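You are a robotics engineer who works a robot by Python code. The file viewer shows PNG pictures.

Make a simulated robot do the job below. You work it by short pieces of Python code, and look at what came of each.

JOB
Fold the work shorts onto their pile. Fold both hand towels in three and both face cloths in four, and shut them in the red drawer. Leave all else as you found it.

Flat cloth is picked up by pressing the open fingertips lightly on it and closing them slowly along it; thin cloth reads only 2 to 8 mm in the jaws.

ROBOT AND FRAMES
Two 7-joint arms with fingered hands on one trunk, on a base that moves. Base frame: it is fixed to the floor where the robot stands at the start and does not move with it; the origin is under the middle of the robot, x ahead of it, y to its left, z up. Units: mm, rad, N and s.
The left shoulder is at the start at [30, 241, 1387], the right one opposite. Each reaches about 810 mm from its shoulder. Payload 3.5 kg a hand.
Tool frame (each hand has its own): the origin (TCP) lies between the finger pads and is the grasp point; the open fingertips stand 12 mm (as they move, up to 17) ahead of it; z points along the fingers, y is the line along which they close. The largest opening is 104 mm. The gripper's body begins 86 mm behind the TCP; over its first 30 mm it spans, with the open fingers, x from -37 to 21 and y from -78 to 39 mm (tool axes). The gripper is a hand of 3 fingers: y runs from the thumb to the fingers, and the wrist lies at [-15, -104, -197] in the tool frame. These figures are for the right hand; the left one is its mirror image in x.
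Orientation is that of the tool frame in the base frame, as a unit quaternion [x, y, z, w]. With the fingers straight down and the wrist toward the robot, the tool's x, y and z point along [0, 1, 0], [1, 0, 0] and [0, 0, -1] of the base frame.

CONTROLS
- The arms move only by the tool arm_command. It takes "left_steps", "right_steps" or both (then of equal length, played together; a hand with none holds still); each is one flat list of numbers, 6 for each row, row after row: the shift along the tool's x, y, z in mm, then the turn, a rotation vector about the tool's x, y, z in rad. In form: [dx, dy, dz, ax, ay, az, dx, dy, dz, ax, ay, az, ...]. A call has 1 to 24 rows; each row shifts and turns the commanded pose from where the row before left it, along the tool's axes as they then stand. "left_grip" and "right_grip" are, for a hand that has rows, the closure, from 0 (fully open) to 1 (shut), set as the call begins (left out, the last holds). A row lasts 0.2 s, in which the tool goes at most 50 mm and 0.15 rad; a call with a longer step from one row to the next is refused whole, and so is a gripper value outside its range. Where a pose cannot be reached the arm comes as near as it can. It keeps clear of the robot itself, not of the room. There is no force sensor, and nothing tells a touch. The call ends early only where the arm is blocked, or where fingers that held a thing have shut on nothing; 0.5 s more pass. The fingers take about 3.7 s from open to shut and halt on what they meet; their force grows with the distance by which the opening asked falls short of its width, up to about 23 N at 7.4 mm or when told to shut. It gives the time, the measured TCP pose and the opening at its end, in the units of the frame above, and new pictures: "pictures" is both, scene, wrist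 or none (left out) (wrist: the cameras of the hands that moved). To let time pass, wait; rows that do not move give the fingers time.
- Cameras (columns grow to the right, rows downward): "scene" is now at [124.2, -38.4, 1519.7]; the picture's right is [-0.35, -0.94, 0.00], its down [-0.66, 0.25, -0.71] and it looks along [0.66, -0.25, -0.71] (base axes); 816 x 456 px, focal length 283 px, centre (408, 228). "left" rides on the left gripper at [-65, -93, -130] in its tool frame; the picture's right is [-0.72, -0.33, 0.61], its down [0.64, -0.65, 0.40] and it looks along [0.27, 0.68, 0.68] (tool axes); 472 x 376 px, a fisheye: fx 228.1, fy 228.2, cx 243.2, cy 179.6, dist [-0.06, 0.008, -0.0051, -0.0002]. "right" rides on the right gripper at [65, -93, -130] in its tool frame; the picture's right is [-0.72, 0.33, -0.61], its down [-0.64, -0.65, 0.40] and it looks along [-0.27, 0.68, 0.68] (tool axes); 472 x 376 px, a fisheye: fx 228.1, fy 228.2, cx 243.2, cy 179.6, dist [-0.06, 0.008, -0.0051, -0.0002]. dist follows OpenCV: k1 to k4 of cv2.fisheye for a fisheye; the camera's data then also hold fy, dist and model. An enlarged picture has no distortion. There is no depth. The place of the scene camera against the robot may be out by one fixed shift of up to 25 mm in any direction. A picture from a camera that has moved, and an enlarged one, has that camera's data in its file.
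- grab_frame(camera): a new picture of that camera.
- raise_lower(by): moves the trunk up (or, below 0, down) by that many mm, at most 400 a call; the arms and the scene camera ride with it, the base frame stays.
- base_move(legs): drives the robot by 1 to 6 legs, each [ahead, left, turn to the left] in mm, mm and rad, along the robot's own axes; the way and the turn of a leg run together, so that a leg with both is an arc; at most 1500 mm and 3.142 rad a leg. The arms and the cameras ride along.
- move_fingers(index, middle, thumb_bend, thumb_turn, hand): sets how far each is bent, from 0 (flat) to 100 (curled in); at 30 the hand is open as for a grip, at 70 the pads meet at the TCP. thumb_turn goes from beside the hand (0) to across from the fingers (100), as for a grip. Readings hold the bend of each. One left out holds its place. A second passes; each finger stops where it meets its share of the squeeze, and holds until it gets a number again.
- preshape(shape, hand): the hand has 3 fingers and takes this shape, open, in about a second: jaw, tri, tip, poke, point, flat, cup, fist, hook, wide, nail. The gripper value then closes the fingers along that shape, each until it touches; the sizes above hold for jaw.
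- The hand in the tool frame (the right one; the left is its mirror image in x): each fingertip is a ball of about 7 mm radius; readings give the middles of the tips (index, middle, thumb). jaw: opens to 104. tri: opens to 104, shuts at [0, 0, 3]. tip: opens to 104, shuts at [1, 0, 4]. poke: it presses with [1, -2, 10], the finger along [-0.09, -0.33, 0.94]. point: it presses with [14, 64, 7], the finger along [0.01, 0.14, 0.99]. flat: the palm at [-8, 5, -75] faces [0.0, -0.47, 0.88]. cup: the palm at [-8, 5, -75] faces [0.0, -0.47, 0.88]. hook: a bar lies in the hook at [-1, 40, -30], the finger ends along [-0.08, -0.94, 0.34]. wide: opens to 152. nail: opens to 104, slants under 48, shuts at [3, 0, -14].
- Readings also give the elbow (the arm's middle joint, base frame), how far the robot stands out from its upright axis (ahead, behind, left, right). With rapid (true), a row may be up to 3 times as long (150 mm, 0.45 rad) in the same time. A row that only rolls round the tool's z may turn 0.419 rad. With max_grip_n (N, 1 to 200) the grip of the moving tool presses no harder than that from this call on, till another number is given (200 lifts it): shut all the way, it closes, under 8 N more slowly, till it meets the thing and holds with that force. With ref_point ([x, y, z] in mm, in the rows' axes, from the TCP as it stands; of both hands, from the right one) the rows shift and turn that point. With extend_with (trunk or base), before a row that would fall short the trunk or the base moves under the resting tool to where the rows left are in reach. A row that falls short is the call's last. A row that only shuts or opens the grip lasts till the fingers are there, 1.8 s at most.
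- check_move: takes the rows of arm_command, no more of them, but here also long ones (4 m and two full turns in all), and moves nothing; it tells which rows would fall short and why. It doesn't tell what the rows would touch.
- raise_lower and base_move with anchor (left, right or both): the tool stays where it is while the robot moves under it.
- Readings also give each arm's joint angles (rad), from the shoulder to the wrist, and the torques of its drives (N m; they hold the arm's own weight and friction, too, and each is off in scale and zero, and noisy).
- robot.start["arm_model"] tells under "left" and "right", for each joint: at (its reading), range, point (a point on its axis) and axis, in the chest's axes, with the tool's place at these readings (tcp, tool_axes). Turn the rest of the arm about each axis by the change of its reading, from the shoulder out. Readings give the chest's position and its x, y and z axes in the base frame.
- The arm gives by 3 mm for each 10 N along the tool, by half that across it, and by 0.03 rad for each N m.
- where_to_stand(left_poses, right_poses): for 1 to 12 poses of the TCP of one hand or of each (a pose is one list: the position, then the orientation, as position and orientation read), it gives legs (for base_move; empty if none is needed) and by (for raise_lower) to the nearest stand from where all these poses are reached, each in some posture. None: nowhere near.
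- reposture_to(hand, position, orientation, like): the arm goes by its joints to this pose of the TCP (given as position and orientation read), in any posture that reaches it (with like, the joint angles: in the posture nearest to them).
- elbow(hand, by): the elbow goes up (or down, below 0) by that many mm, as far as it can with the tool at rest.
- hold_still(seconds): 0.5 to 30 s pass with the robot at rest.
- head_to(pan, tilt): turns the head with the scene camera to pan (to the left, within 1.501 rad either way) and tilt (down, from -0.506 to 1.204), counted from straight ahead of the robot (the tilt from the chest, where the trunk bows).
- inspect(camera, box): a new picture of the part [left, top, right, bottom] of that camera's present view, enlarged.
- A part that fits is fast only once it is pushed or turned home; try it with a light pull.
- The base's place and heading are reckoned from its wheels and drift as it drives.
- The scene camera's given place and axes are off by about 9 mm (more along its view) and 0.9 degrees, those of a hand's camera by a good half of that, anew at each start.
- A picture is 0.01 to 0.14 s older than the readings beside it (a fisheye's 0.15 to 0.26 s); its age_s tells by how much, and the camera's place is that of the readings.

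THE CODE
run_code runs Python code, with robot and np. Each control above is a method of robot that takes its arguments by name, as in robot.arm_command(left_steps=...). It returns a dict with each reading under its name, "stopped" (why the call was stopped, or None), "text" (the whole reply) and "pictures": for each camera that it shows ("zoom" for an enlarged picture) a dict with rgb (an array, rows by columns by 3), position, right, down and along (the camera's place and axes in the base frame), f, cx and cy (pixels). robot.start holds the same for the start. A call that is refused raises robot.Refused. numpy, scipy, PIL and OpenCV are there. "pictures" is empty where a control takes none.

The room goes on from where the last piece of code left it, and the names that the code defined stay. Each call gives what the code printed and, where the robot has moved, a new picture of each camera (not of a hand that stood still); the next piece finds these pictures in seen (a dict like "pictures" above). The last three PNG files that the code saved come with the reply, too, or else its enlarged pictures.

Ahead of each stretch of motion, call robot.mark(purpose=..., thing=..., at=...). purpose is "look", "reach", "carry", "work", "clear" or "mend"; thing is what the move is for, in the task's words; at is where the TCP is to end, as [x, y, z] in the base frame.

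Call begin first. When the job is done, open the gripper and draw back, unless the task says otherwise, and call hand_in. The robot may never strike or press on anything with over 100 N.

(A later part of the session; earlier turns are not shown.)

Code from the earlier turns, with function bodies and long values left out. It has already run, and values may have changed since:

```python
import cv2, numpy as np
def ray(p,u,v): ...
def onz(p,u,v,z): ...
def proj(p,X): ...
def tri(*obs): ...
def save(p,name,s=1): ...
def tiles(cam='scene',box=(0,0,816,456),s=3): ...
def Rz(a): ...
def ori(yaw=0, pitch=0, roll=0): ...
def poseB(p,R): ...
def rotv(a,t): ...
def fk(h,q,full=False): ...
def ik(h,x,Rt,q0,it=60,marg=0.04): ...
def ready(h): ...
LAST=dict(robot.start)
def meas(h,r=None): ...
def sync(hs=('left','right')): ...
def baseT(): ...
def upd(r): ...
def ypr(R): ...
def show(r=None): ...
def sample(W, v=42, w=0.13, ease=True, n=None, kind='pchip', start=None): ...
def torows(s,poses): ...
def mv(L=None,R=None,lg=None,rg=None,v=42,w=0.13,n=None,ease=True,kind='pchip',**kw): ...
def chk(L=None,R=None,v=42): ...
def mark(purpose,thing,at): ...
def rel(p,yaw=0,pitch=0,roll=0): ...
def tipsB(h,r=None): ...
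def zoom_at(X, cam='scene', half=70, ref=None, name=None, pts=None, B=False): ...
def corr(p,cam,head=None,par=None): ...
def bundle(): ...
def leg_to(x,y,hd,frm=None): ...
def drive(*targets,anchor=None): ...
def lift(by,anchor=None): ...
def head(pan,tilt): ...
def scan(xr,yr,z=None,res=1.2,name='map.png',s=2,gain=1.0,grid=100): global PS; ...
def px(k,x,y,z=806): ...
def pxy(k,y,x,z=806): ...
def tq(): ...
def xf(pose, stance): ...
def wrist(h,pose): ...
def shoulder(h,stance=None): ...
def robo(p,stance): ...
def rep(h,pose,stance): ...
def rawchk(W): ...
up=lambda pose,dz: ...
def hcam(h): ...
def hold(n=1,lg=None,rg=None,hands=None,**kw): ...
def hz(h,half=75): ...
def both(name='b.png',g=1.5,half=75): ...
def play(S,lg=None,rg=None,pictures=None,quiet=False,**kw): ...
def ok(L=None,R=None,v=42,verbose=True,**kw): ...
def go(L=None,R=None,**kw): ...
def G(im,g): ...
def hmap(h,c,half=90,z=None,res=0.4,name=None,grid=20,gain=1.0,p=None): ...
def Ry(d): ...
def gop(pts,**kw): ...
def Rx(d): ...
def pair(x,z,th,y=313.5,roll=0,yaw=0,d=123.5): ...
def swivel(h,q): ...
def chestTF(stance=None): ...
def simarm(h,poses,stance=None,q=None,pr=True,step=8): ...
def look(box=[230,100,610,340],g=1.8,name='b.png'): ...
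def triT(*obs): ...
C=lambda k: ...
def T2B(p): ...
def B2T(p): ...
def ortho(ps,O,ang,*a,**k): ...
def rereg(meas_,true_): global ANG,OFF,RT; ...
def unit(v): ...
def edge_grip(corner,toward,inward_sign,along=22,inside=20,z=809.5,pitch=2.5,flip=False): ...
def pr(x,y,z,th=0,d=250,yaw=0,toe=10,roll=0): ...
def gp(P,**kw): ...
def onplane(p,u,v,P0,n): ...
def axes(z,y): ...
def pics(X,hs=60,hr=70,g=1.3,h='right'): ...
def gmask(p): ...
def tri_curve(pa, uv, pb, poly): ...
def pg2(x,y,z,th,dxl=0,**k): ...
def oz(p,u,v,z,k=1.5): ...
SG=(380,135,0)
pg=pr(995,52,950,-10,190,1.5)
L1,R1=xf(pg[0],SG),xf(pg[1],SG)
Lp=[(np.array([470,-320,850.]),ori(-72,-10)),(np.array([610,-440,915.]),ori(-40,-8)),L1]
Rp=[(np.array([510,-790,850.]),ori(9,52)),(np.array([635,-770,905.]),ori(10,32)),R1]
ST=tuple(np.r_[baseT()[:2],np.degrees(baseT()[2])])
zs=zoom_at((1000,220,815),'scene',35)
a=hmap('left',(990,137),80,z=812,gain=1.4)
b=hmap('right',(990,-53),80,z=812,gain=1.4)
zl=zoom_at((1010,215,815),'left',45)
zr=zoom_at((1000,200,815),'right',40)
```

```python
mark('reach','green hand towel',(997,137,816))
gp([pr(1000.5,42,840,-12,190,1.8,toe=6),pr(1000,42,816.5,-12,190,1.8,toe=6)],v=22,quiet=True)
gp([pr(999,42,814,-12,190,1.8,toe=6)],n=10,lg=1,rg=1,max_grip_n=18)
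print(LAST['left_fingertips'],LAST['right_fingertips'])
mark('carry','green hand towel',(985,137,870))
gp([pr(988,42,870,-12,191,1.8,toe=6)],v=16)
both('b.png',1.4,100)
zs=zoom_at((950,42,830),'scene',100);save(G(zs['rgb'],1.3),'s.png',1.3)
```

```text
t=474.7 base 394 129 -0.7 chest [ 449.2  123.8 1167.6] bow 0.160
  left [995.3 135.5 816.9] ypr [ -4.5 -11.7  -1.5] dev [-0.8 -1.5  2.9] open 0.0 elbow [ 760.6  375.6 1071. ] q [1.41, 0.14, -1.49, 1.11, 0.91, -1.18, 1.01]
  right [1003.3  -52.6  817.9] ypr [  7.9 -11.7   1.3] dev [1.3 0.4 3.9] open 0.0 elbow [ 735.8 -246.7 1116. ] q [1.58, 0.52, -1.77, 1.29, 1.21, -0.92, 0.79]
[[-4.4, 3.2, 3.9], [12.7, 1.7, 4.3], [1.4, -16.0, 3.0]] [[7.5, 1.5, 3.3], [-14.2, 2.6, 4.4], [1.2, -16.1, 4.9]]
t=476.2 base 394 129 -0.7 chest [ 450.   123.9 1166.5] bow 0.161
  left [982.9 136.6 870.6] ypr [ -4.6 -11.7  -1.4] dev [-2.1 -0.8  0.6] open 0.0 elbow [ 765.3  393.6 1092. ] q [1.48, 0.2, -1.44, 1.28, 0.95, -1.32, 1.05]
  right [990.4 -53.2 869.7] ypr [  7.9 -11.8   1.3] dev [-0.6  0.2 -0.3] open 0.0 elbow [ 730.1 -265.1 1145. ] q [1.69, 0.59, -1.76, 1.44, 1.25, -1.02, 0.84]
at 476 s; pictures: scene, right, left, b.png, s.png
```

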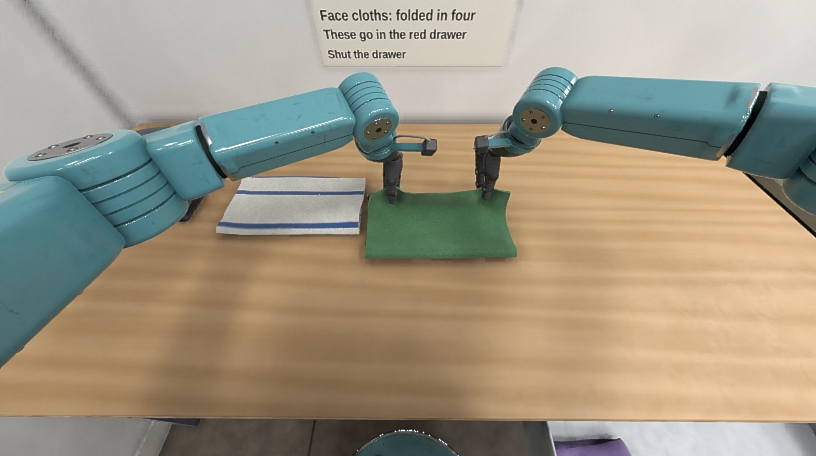

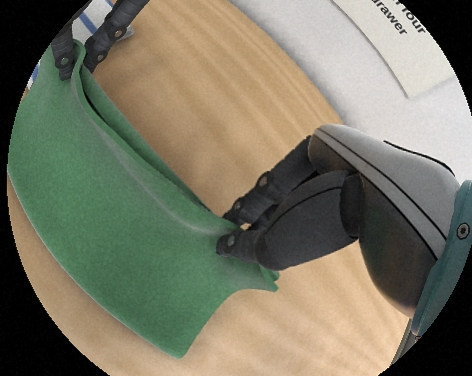

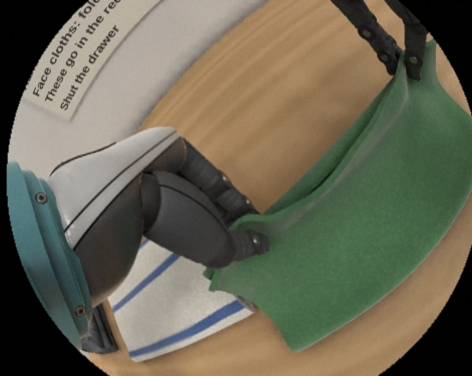

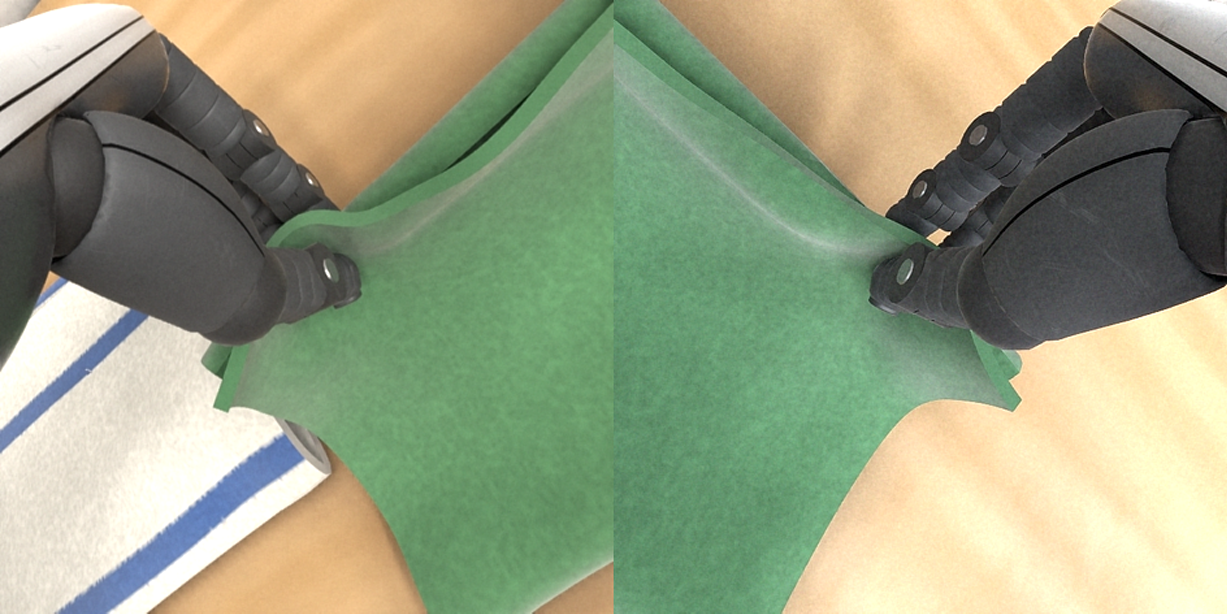

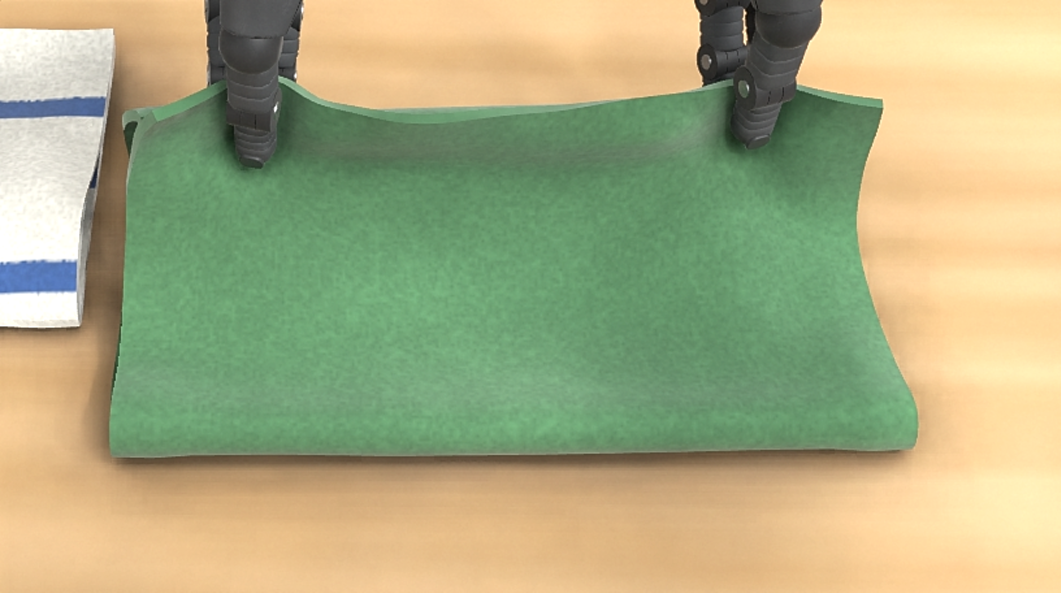

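```python
mark('carry','green hand towel',(860,224,990))
gp([pr(955,42,925,-12,191,1.5,toe=6),pr(900,50,972,-11,191,1,toe=6),pr(860,123,992,-10,191,-0.7,toe=6)],v=30)
both('b.png',1.4,110)
zs=zoom_at((860,123,900),'scene',130);save(G(zs['rgb'],1.3),'s.png',1.3)
zs=zoom_at((1000,230,815),'scene',40);save(G(zs['rgb'],1.1),'w.png',1.3)
print(LAST['left_fingertips'],LAST['right_fingertips'])
```

```text
t=478.5 base 394 129 -0.7 chest [ 449.9  123.6 1167.5] bow 0.161
  left [859.2 216.9 992.3] ypr [-6.6 -9.9 -1.1] dev [-2.  -1.6  0.3] open 0.0 elbow [ 736.3  511.1 1145. ] q [1.63, 0.61, -1.32, 2.08, 1.14, -1.65, 1.3]
  right [858.2  27.6 992.2] ypr [ 5.7 -9.9  1.2] dev [-0.7  0.1  0.2] open 0.0 elbow [ 723.1 -268.9 1218. ] q [1.95, 0.61, -1.68, 2.06, 1.27, -1.39, 1.39]
[[-4.4, 3.2, 3.9], [12.7, 1.7, 4.3], [0.5, -15.3, 2.8]] [[8.0, 0.6, 3.7], [-14.2, 2.6, 4.4], [1.3, -15.1, 4.7]]
at 479 s; pictures: scene, right, left, b.png, s.png, w.png
```

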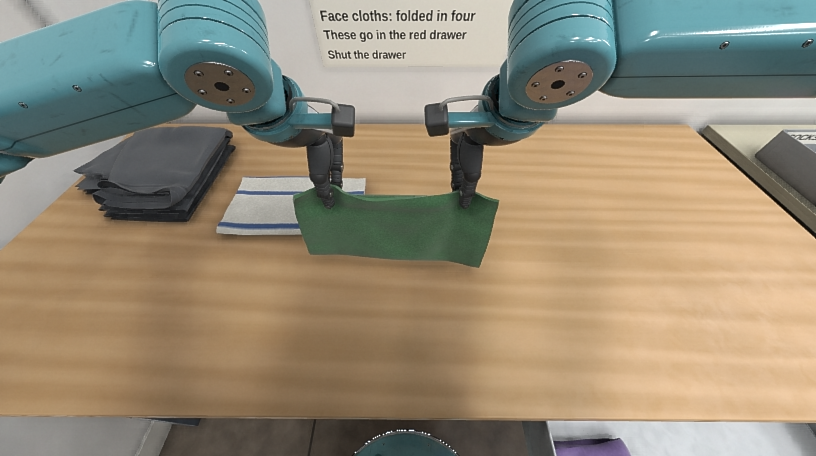

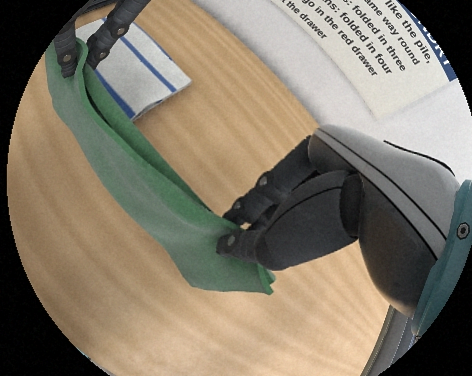

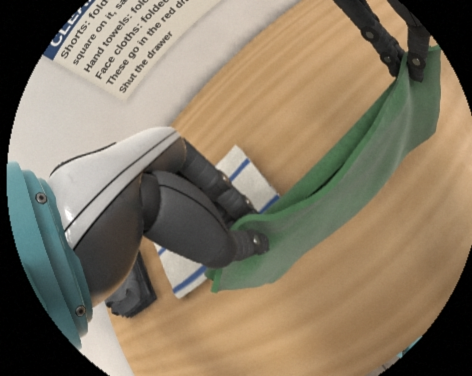

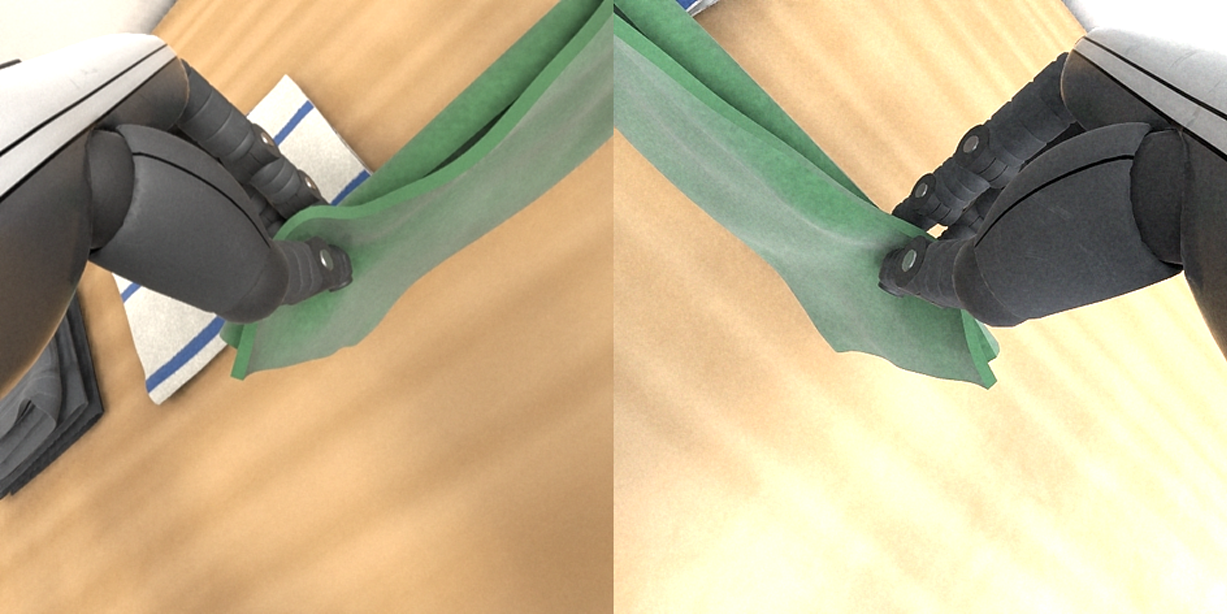

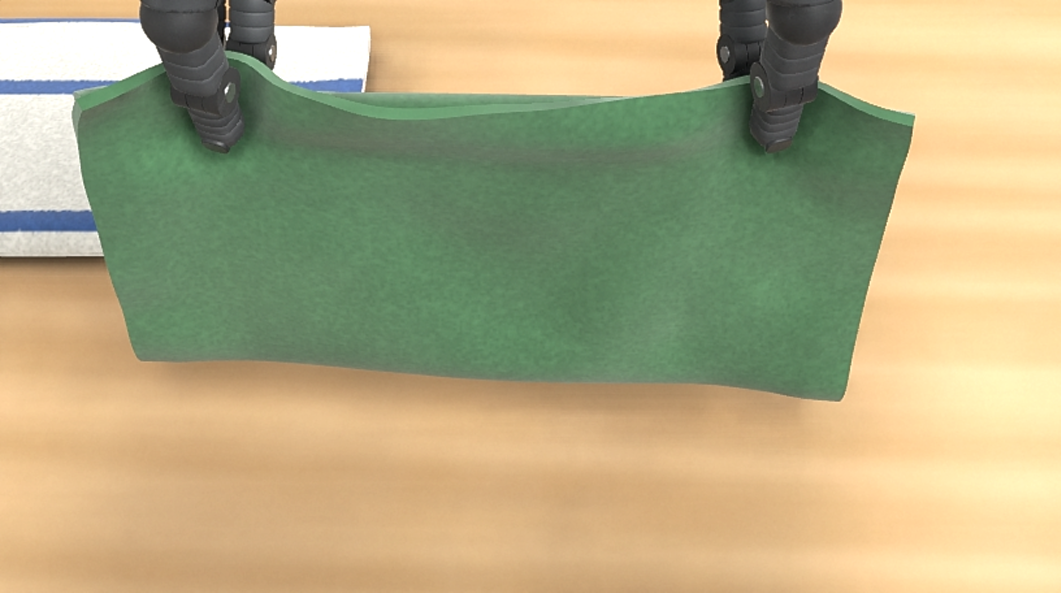

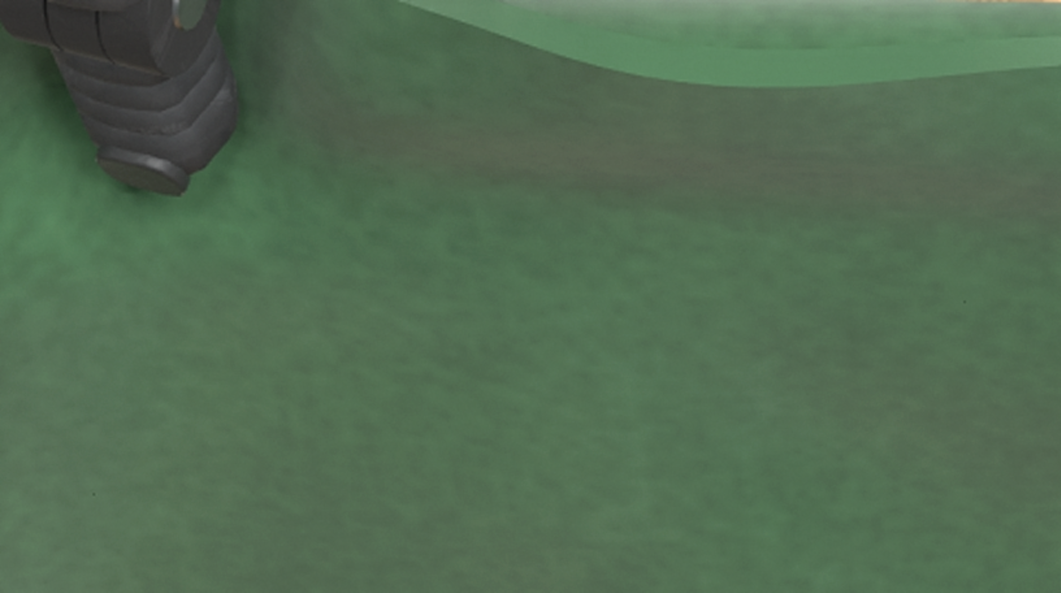

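```python
rereg([(597.4,-97),(611.5,560)],[(597,-90),(597,567.2)])
mark('carry','green hand towel',(445,-345,990))
drive((20,115,0),(-20,-442,0))
ps=hcam('scene');save(G(ps['rgb'],1.3),'s.png',1.6)
scan((200,700),(-700,-20),z=763,res=0.7,name='map.png',grid=20)
```

```text
ANG -0.3965 OFF [-4.9 19.5  0. ] res [[ 0.  0.]
 [ 0. -0.]] base [389. 131.] 0.5
t=484.6 base -26 -446 -0.7 chest [  30.9 -448.  1167.6] bow 0.160
  left [ 440.1 -353.   992.2] ypr [-6.3 -9.9 -1.1] dev [0. 0. 0.] open 0.0 elbow [ 315.8  -58.1 1145. ] q [1.63, 0.61, -1.32, 2.08, 1.14, -1.64, 1.29]
  right [ 439.5 -542.4  991.7] ypr [  5.9 -10.    1.1] dev [0. 0. 0.] open 0.0 elbow [ 304.9 -840.  1218. ] q [1.95, 0.61, -1.68, 2.06, 1.27, -1.38, 1.39]
at 485 s; pictures: scene, right, left, s.png, map.png
```

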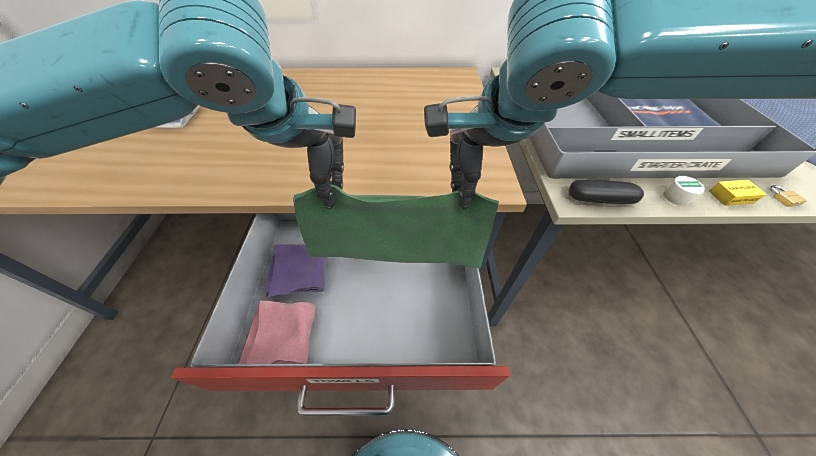

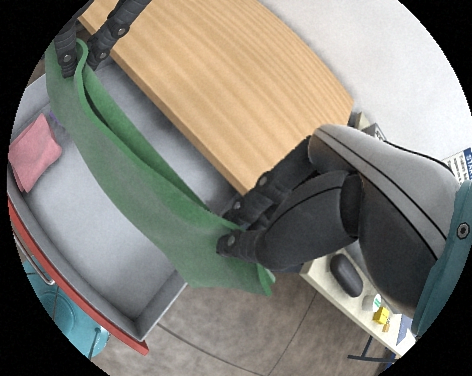

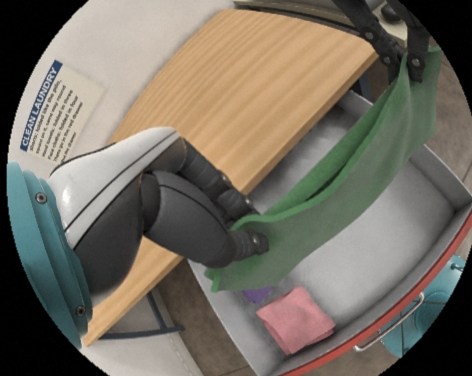

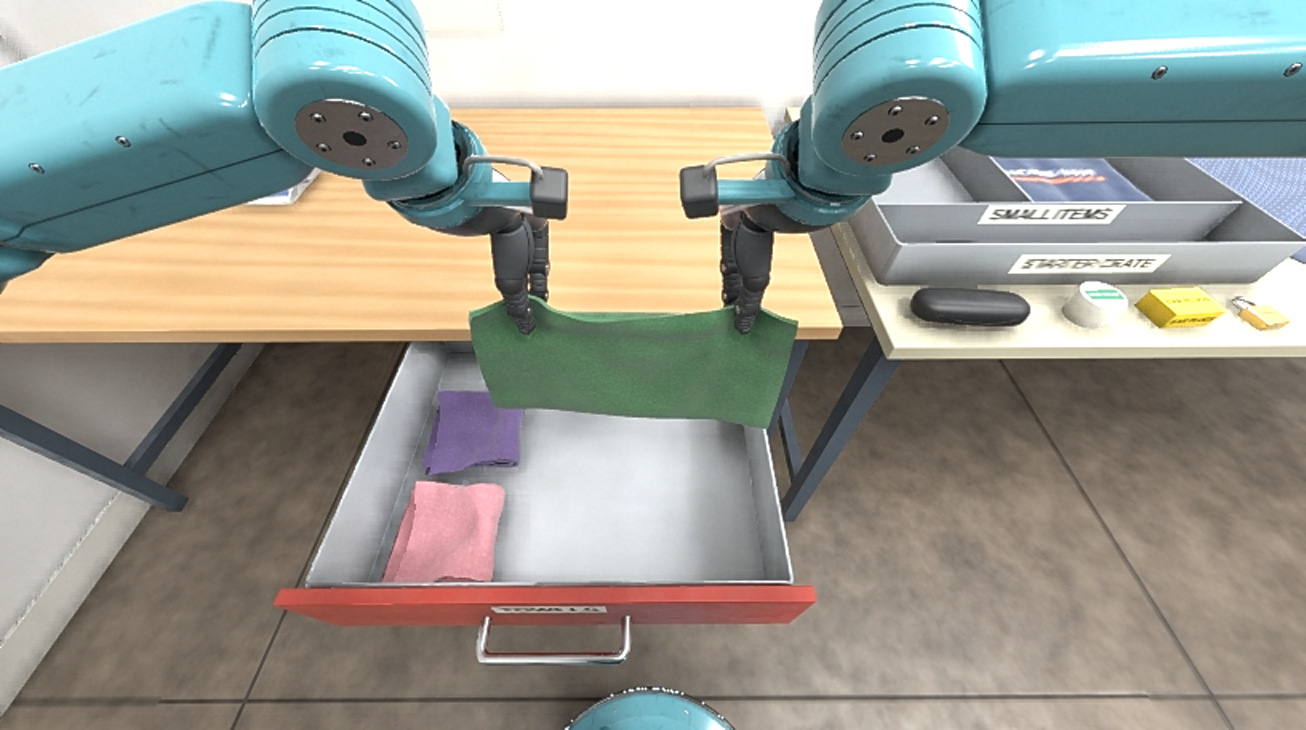

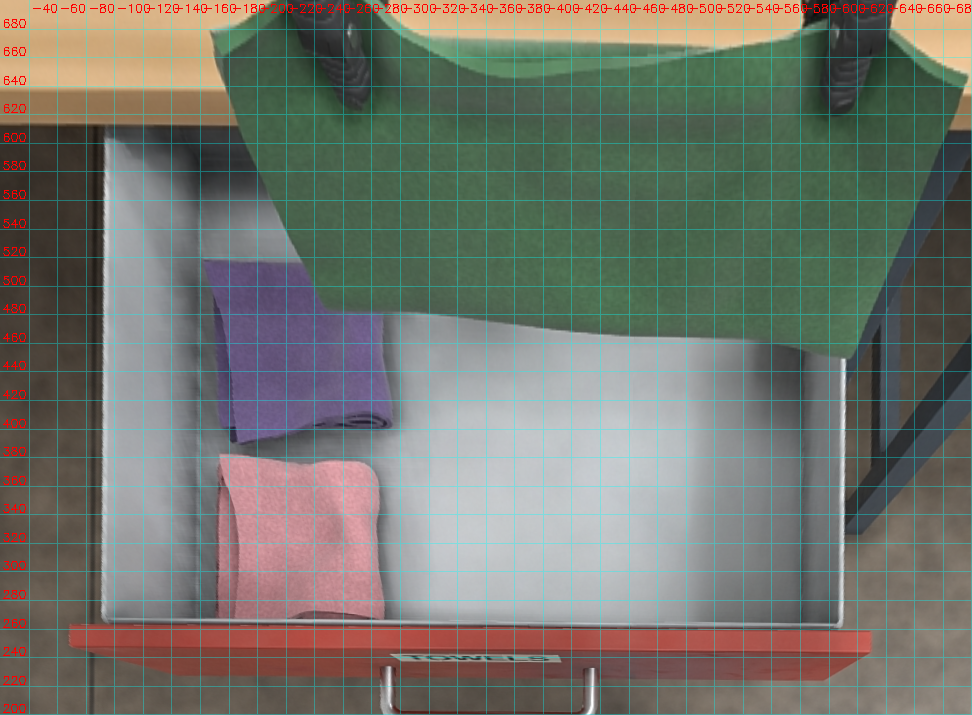

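```python
zr=corr(zoom_at((265,-590,763),'right',25),'right');zs=corr(zoom_at((265,-590,763),'scene',25),'scene');zs2=corr(zoom_at((267,-72,763),'scene',25),'scene')
save(G(zr['rgb'],1.3),'r.png',1.5);save(np.vstack([G(zs['rgb'],1.2),G(zs2['rgb'],1.2)]),'s.png')
hmap('right',(380,-500),170,z=763,res=0.4,name='h.png',gain=1.2);
```

```text
at 485 s; pictures: r.png, s.png, h.png
```

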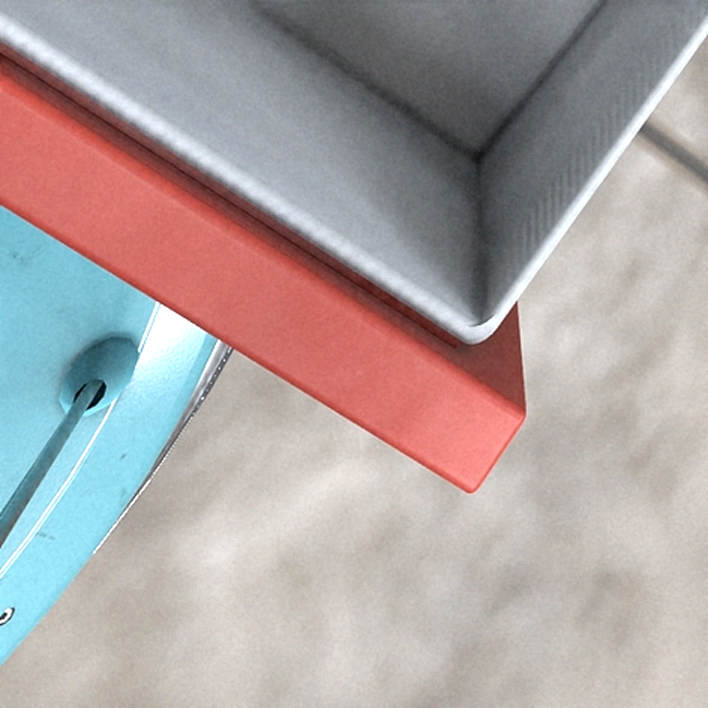

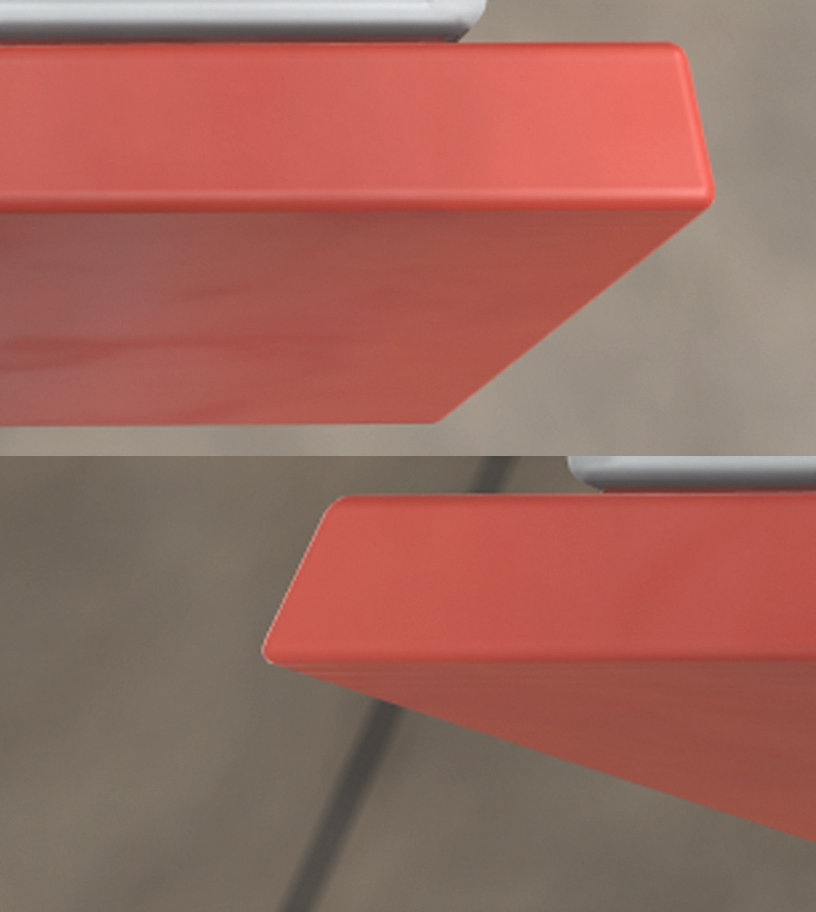

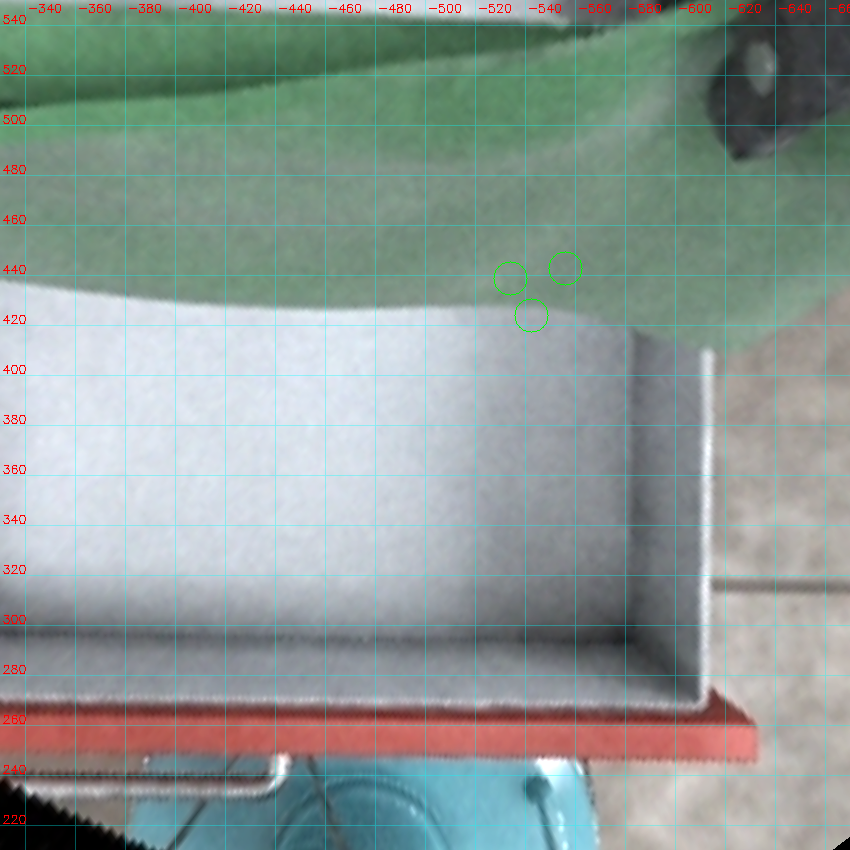

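```python
mark('carry','green hand towel',(515,-345,680))
Y=-440
def tw(x,z,p=-10,d=191,yaw=-0.3): return pr(x,Y,z,p,d,yaw,toe=6)
P=[tw(405,930),tw(378,850),tw(378,815),tw(428,795),tw(478,755),tw(506,712),tw(514,688)]
gp(P,v=28)
zs=zoom_at((450,-440,680),'scene',110);save(G(zs['rgb'],1.3),'s.png',1.3)
both('b.png',1.4,110)
```

```text
t=488.9 base -26 -446 -0.7 chest [  30.5 -448.  1168. ] bow 0.160
  left [ 513.9 -345.7  688.2] ypr [-6.5 -9.9 -1.1] dev [-0.6 -1.2  0.2] open 0.0 elbow [ 296.5 -112.8 1012. ] q [1.18, 0.42, -1.62, 1.35, 0.66, -0.94, 1.15]
  right [ 513.2 -534.7  688.5] ypr [ 5.7 -9.9  0.9] dev [-0.3  0.8  0.5] open 0.0 elbow [ 321.2 -757.2 1055. ] q [1.39, 0.31, -1.98, 1.31, 0.79, -0.82, 1.38]
at 489 s; pictures: scene, right, left, s.png, b.png
```

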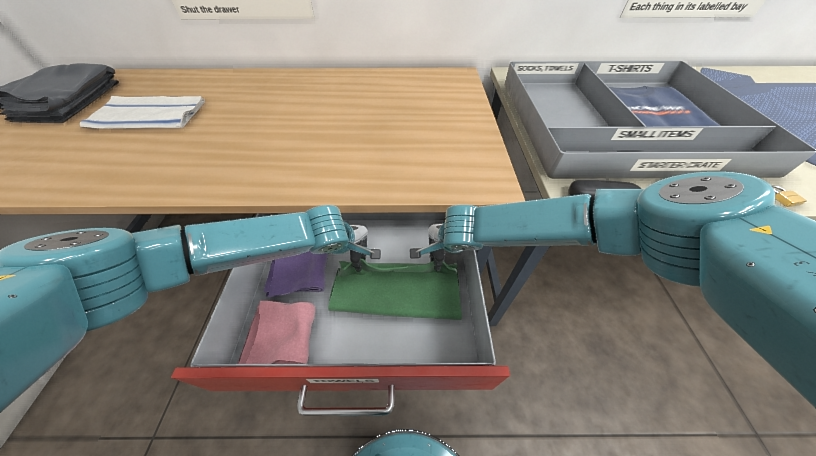

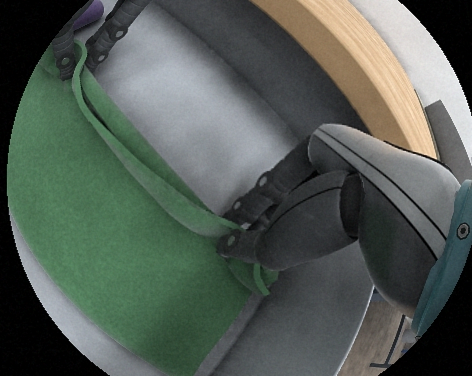

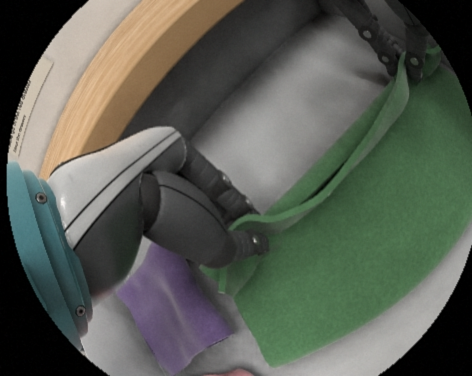

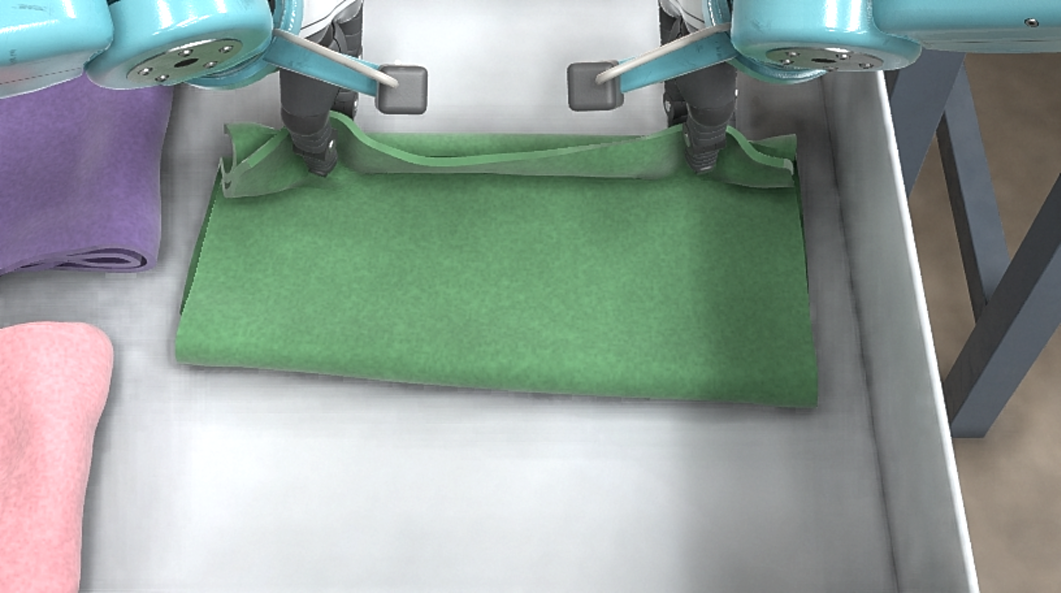

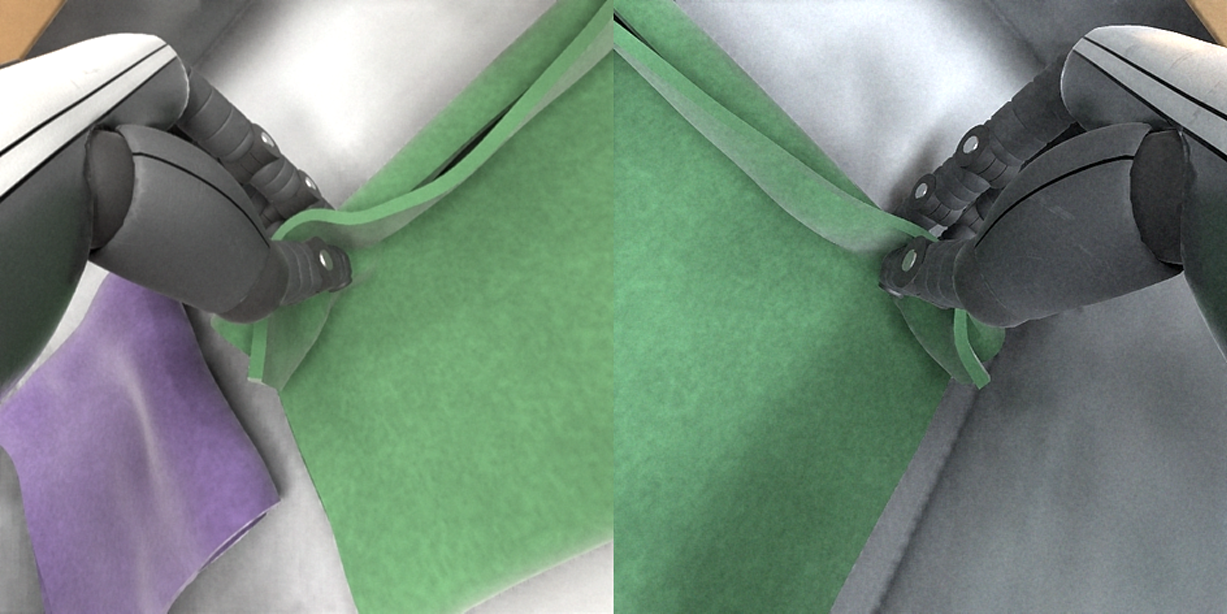

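```python
gp([tw(520,674,-10,191,0.6)],v=10,quiet=True)
mark('clear','green hand towel',(500,-345,730))
gp([tw(523,678,-10,191,0.6)],n=5,lg=0.58,rg=0.58,quiet=True)
gp([tw(520,700,-8,191,0.6),tw(490,735,0,191,0.6)],v=22)
scan((300,640),(-640,-200),z=668,res=0.45,name='map.png',grid=20,s=3,gain=1.2)
both('b.png',1.4,110)
```

```text
t=494.0 base -26 -446 -0.7 chest [  30.7 -448.  1167.5] bow 0.160
  left [ 489.4 -344.6  734.7] ypr [-5.4 -0.1 -0.2] dev [ 0.4 -0.1 -0.3] open 43.2 elbow [ 281.6  -74.6 1017. ] q [1.16, 0.56, -1.62, 1.72, 0.37, -1.12, 1.4]
  right [ 491.6 -535.6  734.8] ypr [ 6.5 -0.1 -0.1] dev [ 0.6 -0.1 -0.2] open 43.2 elbow [ 315.5 -795.4 1068. ] q [1.43, 0.44, -1.97, 1.67, 0.46, -1.01, 1.64]
at 494 s; pictures: scene, right, left, map.png, b.png
```

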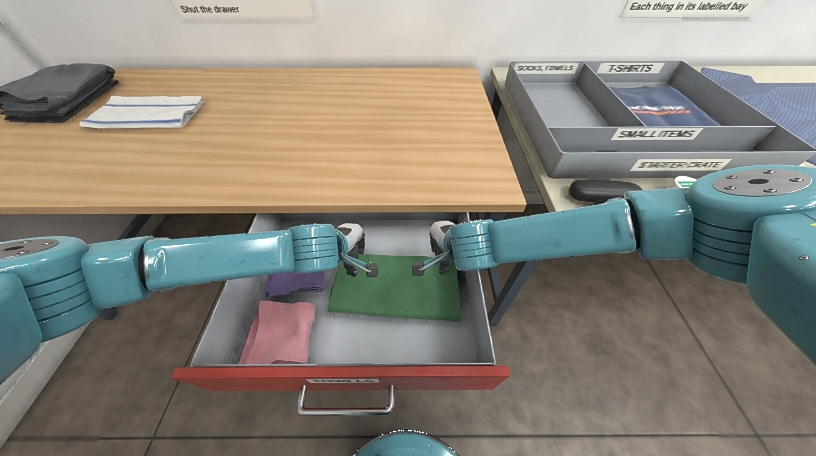

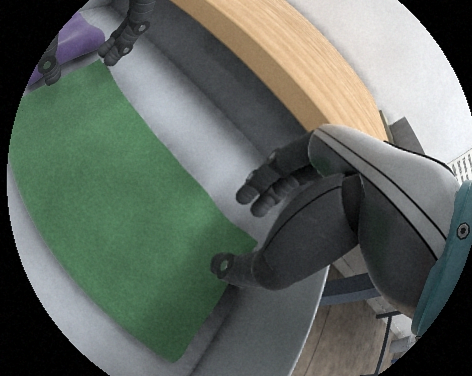

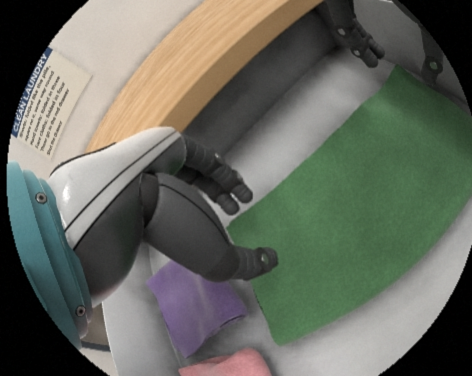

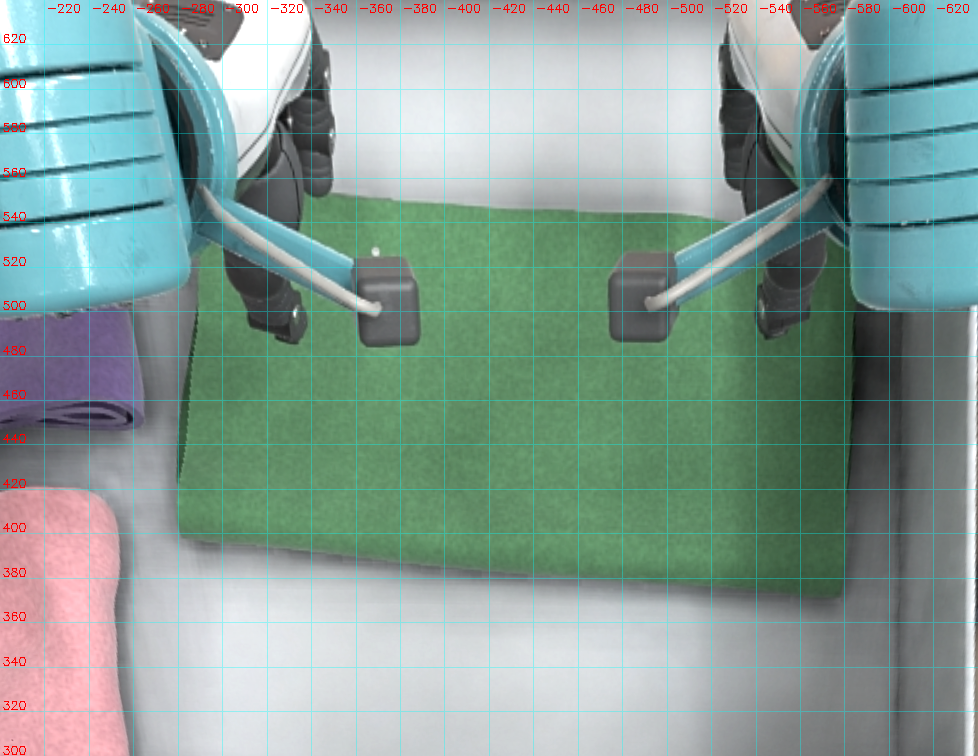

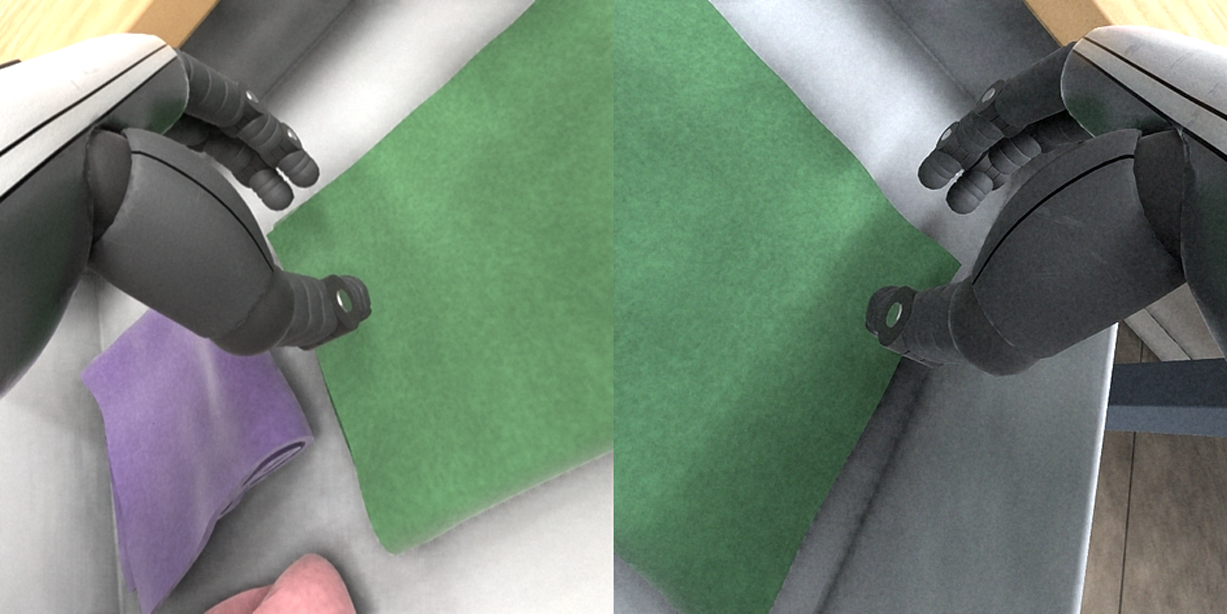

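```python
mark('work','green hand towel',(474,-345,668))
P=[pr(410,-436,728,-6,180,-3,toe=6),pr(355,-436,705,-8,180,-4.5,toe=6),pr(350,-436,669,-8,180,-4.5,toe=6)]
gp(P,v=26,lg=0.97,rg=0.97)
gp([pr(400,-436,668.5,-8,180,-2,toe=6),pr(440,-436,668.5,-8,180,0,toe=6)],v=16)
scan((300,680),(-640,-200),z=668,res=0.45,name='map.png',grid=20,s=3,gain=1.2)
both('b.png',1.4,110)
```

```text
t=496.3 base -26 -446 -0.7 chest [  30.7 -448.  1167.3] bow 0.161
  left [ 357.3 -345.8  668.7] ypr [-10.9  -7.9  -1.1] dev [ 0.2  0.5 -0.3] open 4.0 elbow [241.5 -56.7 982. ] q [0.98, 0.62, -1.73, 1.9, 0.23, -1.15, 1.48]
  right [ 342.9 -525.5  668.6] ypr [ 1.8 -7.8  1. ] dev [-0.   0.2 -0.4] open 3.6 elbow [ 288.  -791.7 1010. ] q [1.21, 0.43, -2.05, 1.89, 0.3, -1.26, 1.91]
t=498.5 base -26 -446 -0.7 chest [  30.6 -448.  1167.6] bow 0.160
  left [ 440.4 -346.3  667.8] ypr [-6.2 -8.  -1.1] dev [ 0.4 -0.3 -0.7] open 3.6 elbow [268.  -83.6 991. ] q [1.06, 0.52, -1.66, 1.63, 0.4, -1.04, 1.4]
  right [ 440.2 -526.   668.5] ypr [ 6.1 -7.6  0.7] dev [0.2 0.  0. ] open 3.6 elbow [ 308.4 -775.6 1036. ] q [1.32, 0.37, -2.02, 1.58, 0.49, -0.96, 1.67]
at 498 s; pictures: scene, right, left, map.png, b.png
```

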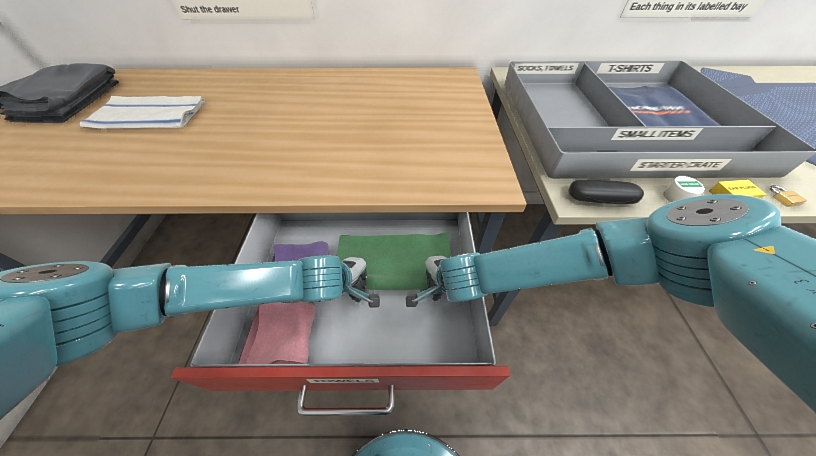

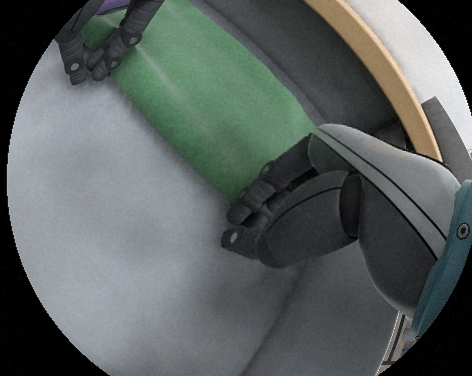

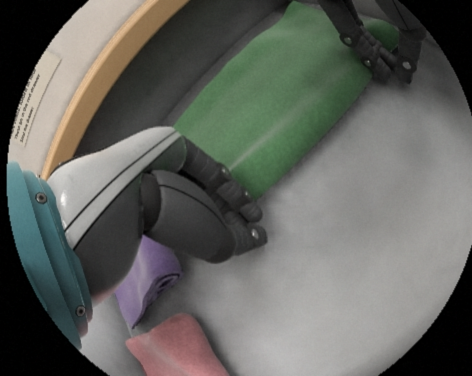

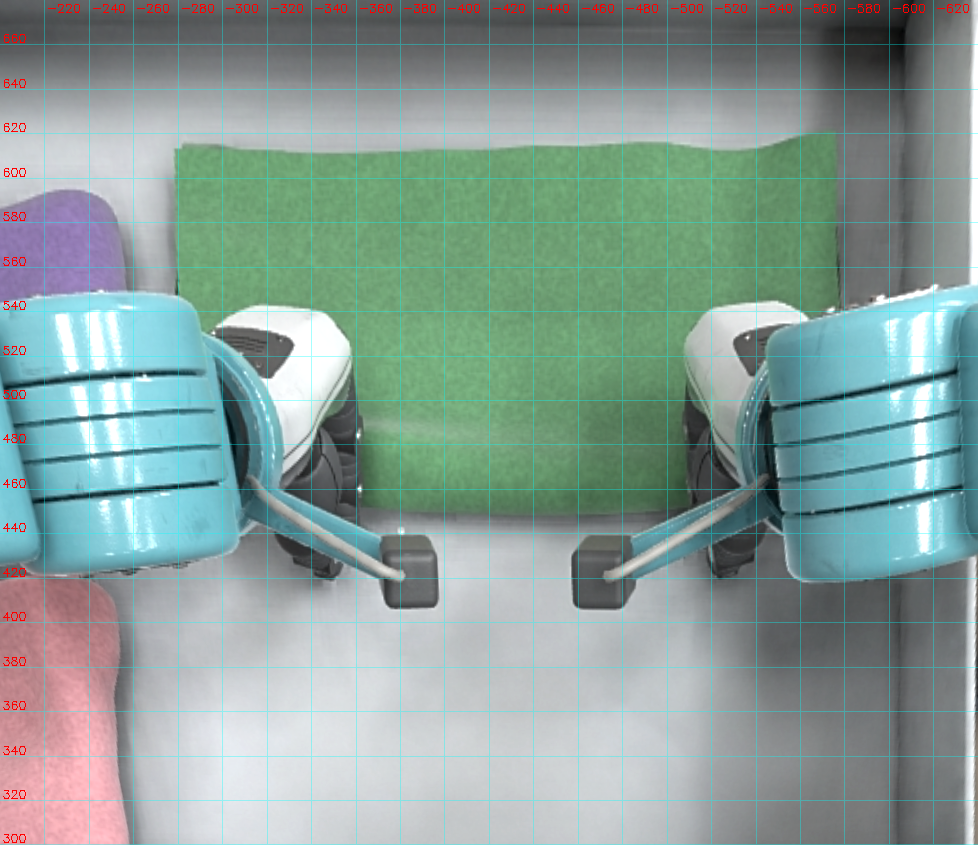

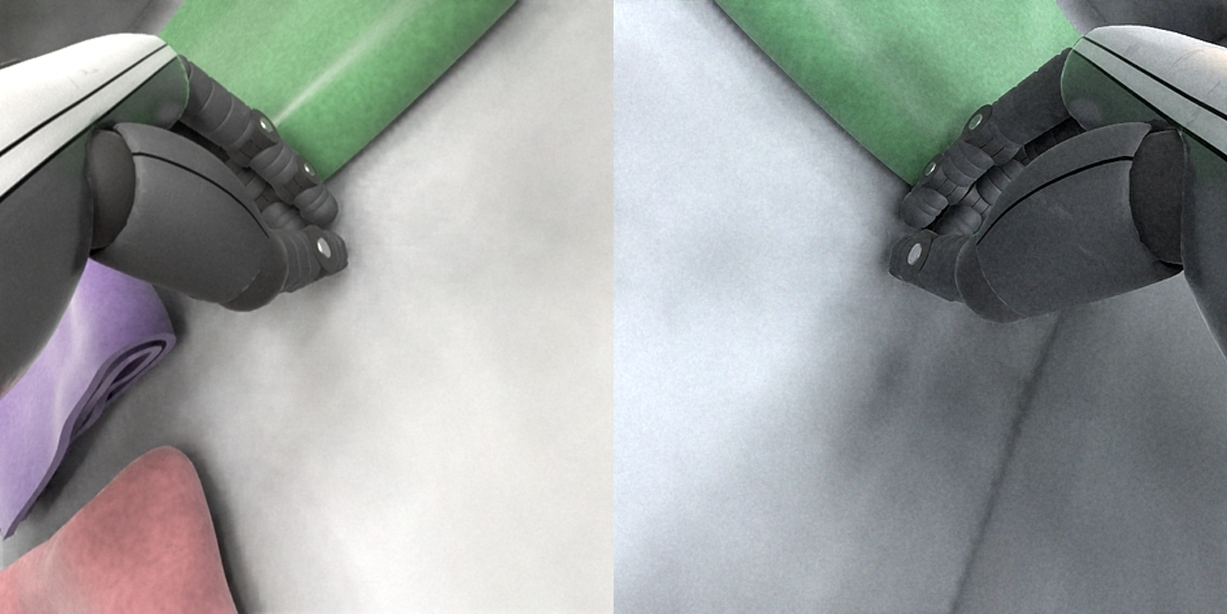

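```python
gp([pr(484,-436,668.5,-8,180,0,toe=6)],v=16,quiet=True)
SW=(425,368,0)
pw=pr(1073,368,930,-12,190,0,toe=6)
mark('clear','green hand towel',xf(pw[0],SW)[0])
gp([pr(468,-436,685,-8,180,0,toe=6),pr(465,-440,760,-8,184,0,toe=6),pr(500,-446,860,-10,188,0,toe=6),(xf(pw[0],SW),xf(pw[1],SW))],lg=0.54,rg=0.54)
scan((240,700),(-640,-60),z=668,res=0.55,name='map.png',grid=20,s=3,gain=1.2)
zs=zoom_at((1000,220,815),'scene',30);save(G(zs['rgb'],1.0),'w.png',1.3)
```

```text
t=502.4 base -26 -446 -0.7 chest [  30.4 -448.1 1168.1] bow 0.160
  left [ 622.6 -358.9  929. ] ypr [ -6.8 -12.   -1.2] dev [-0.3  0.3 -1. ] open 47.5 elbow [ 348.8 -154.9 1130. ] q [1.6, 0.28, -1.39, 1.08, 1.12, -1.29, 0.71]
  right [ 619.3 -548.9  930. ] ypr [  5.8 -11.9   1.4] dev [-1.2  0.2 -0. ] open 47.9 elbow [ 344.5 -750.7 1175. ] q [1.78, 0.29, -1.75, 1.1, 1.4, -1.1, 0.78]
at 502 s; pictures: scene, right, left, map.png, w.png
```

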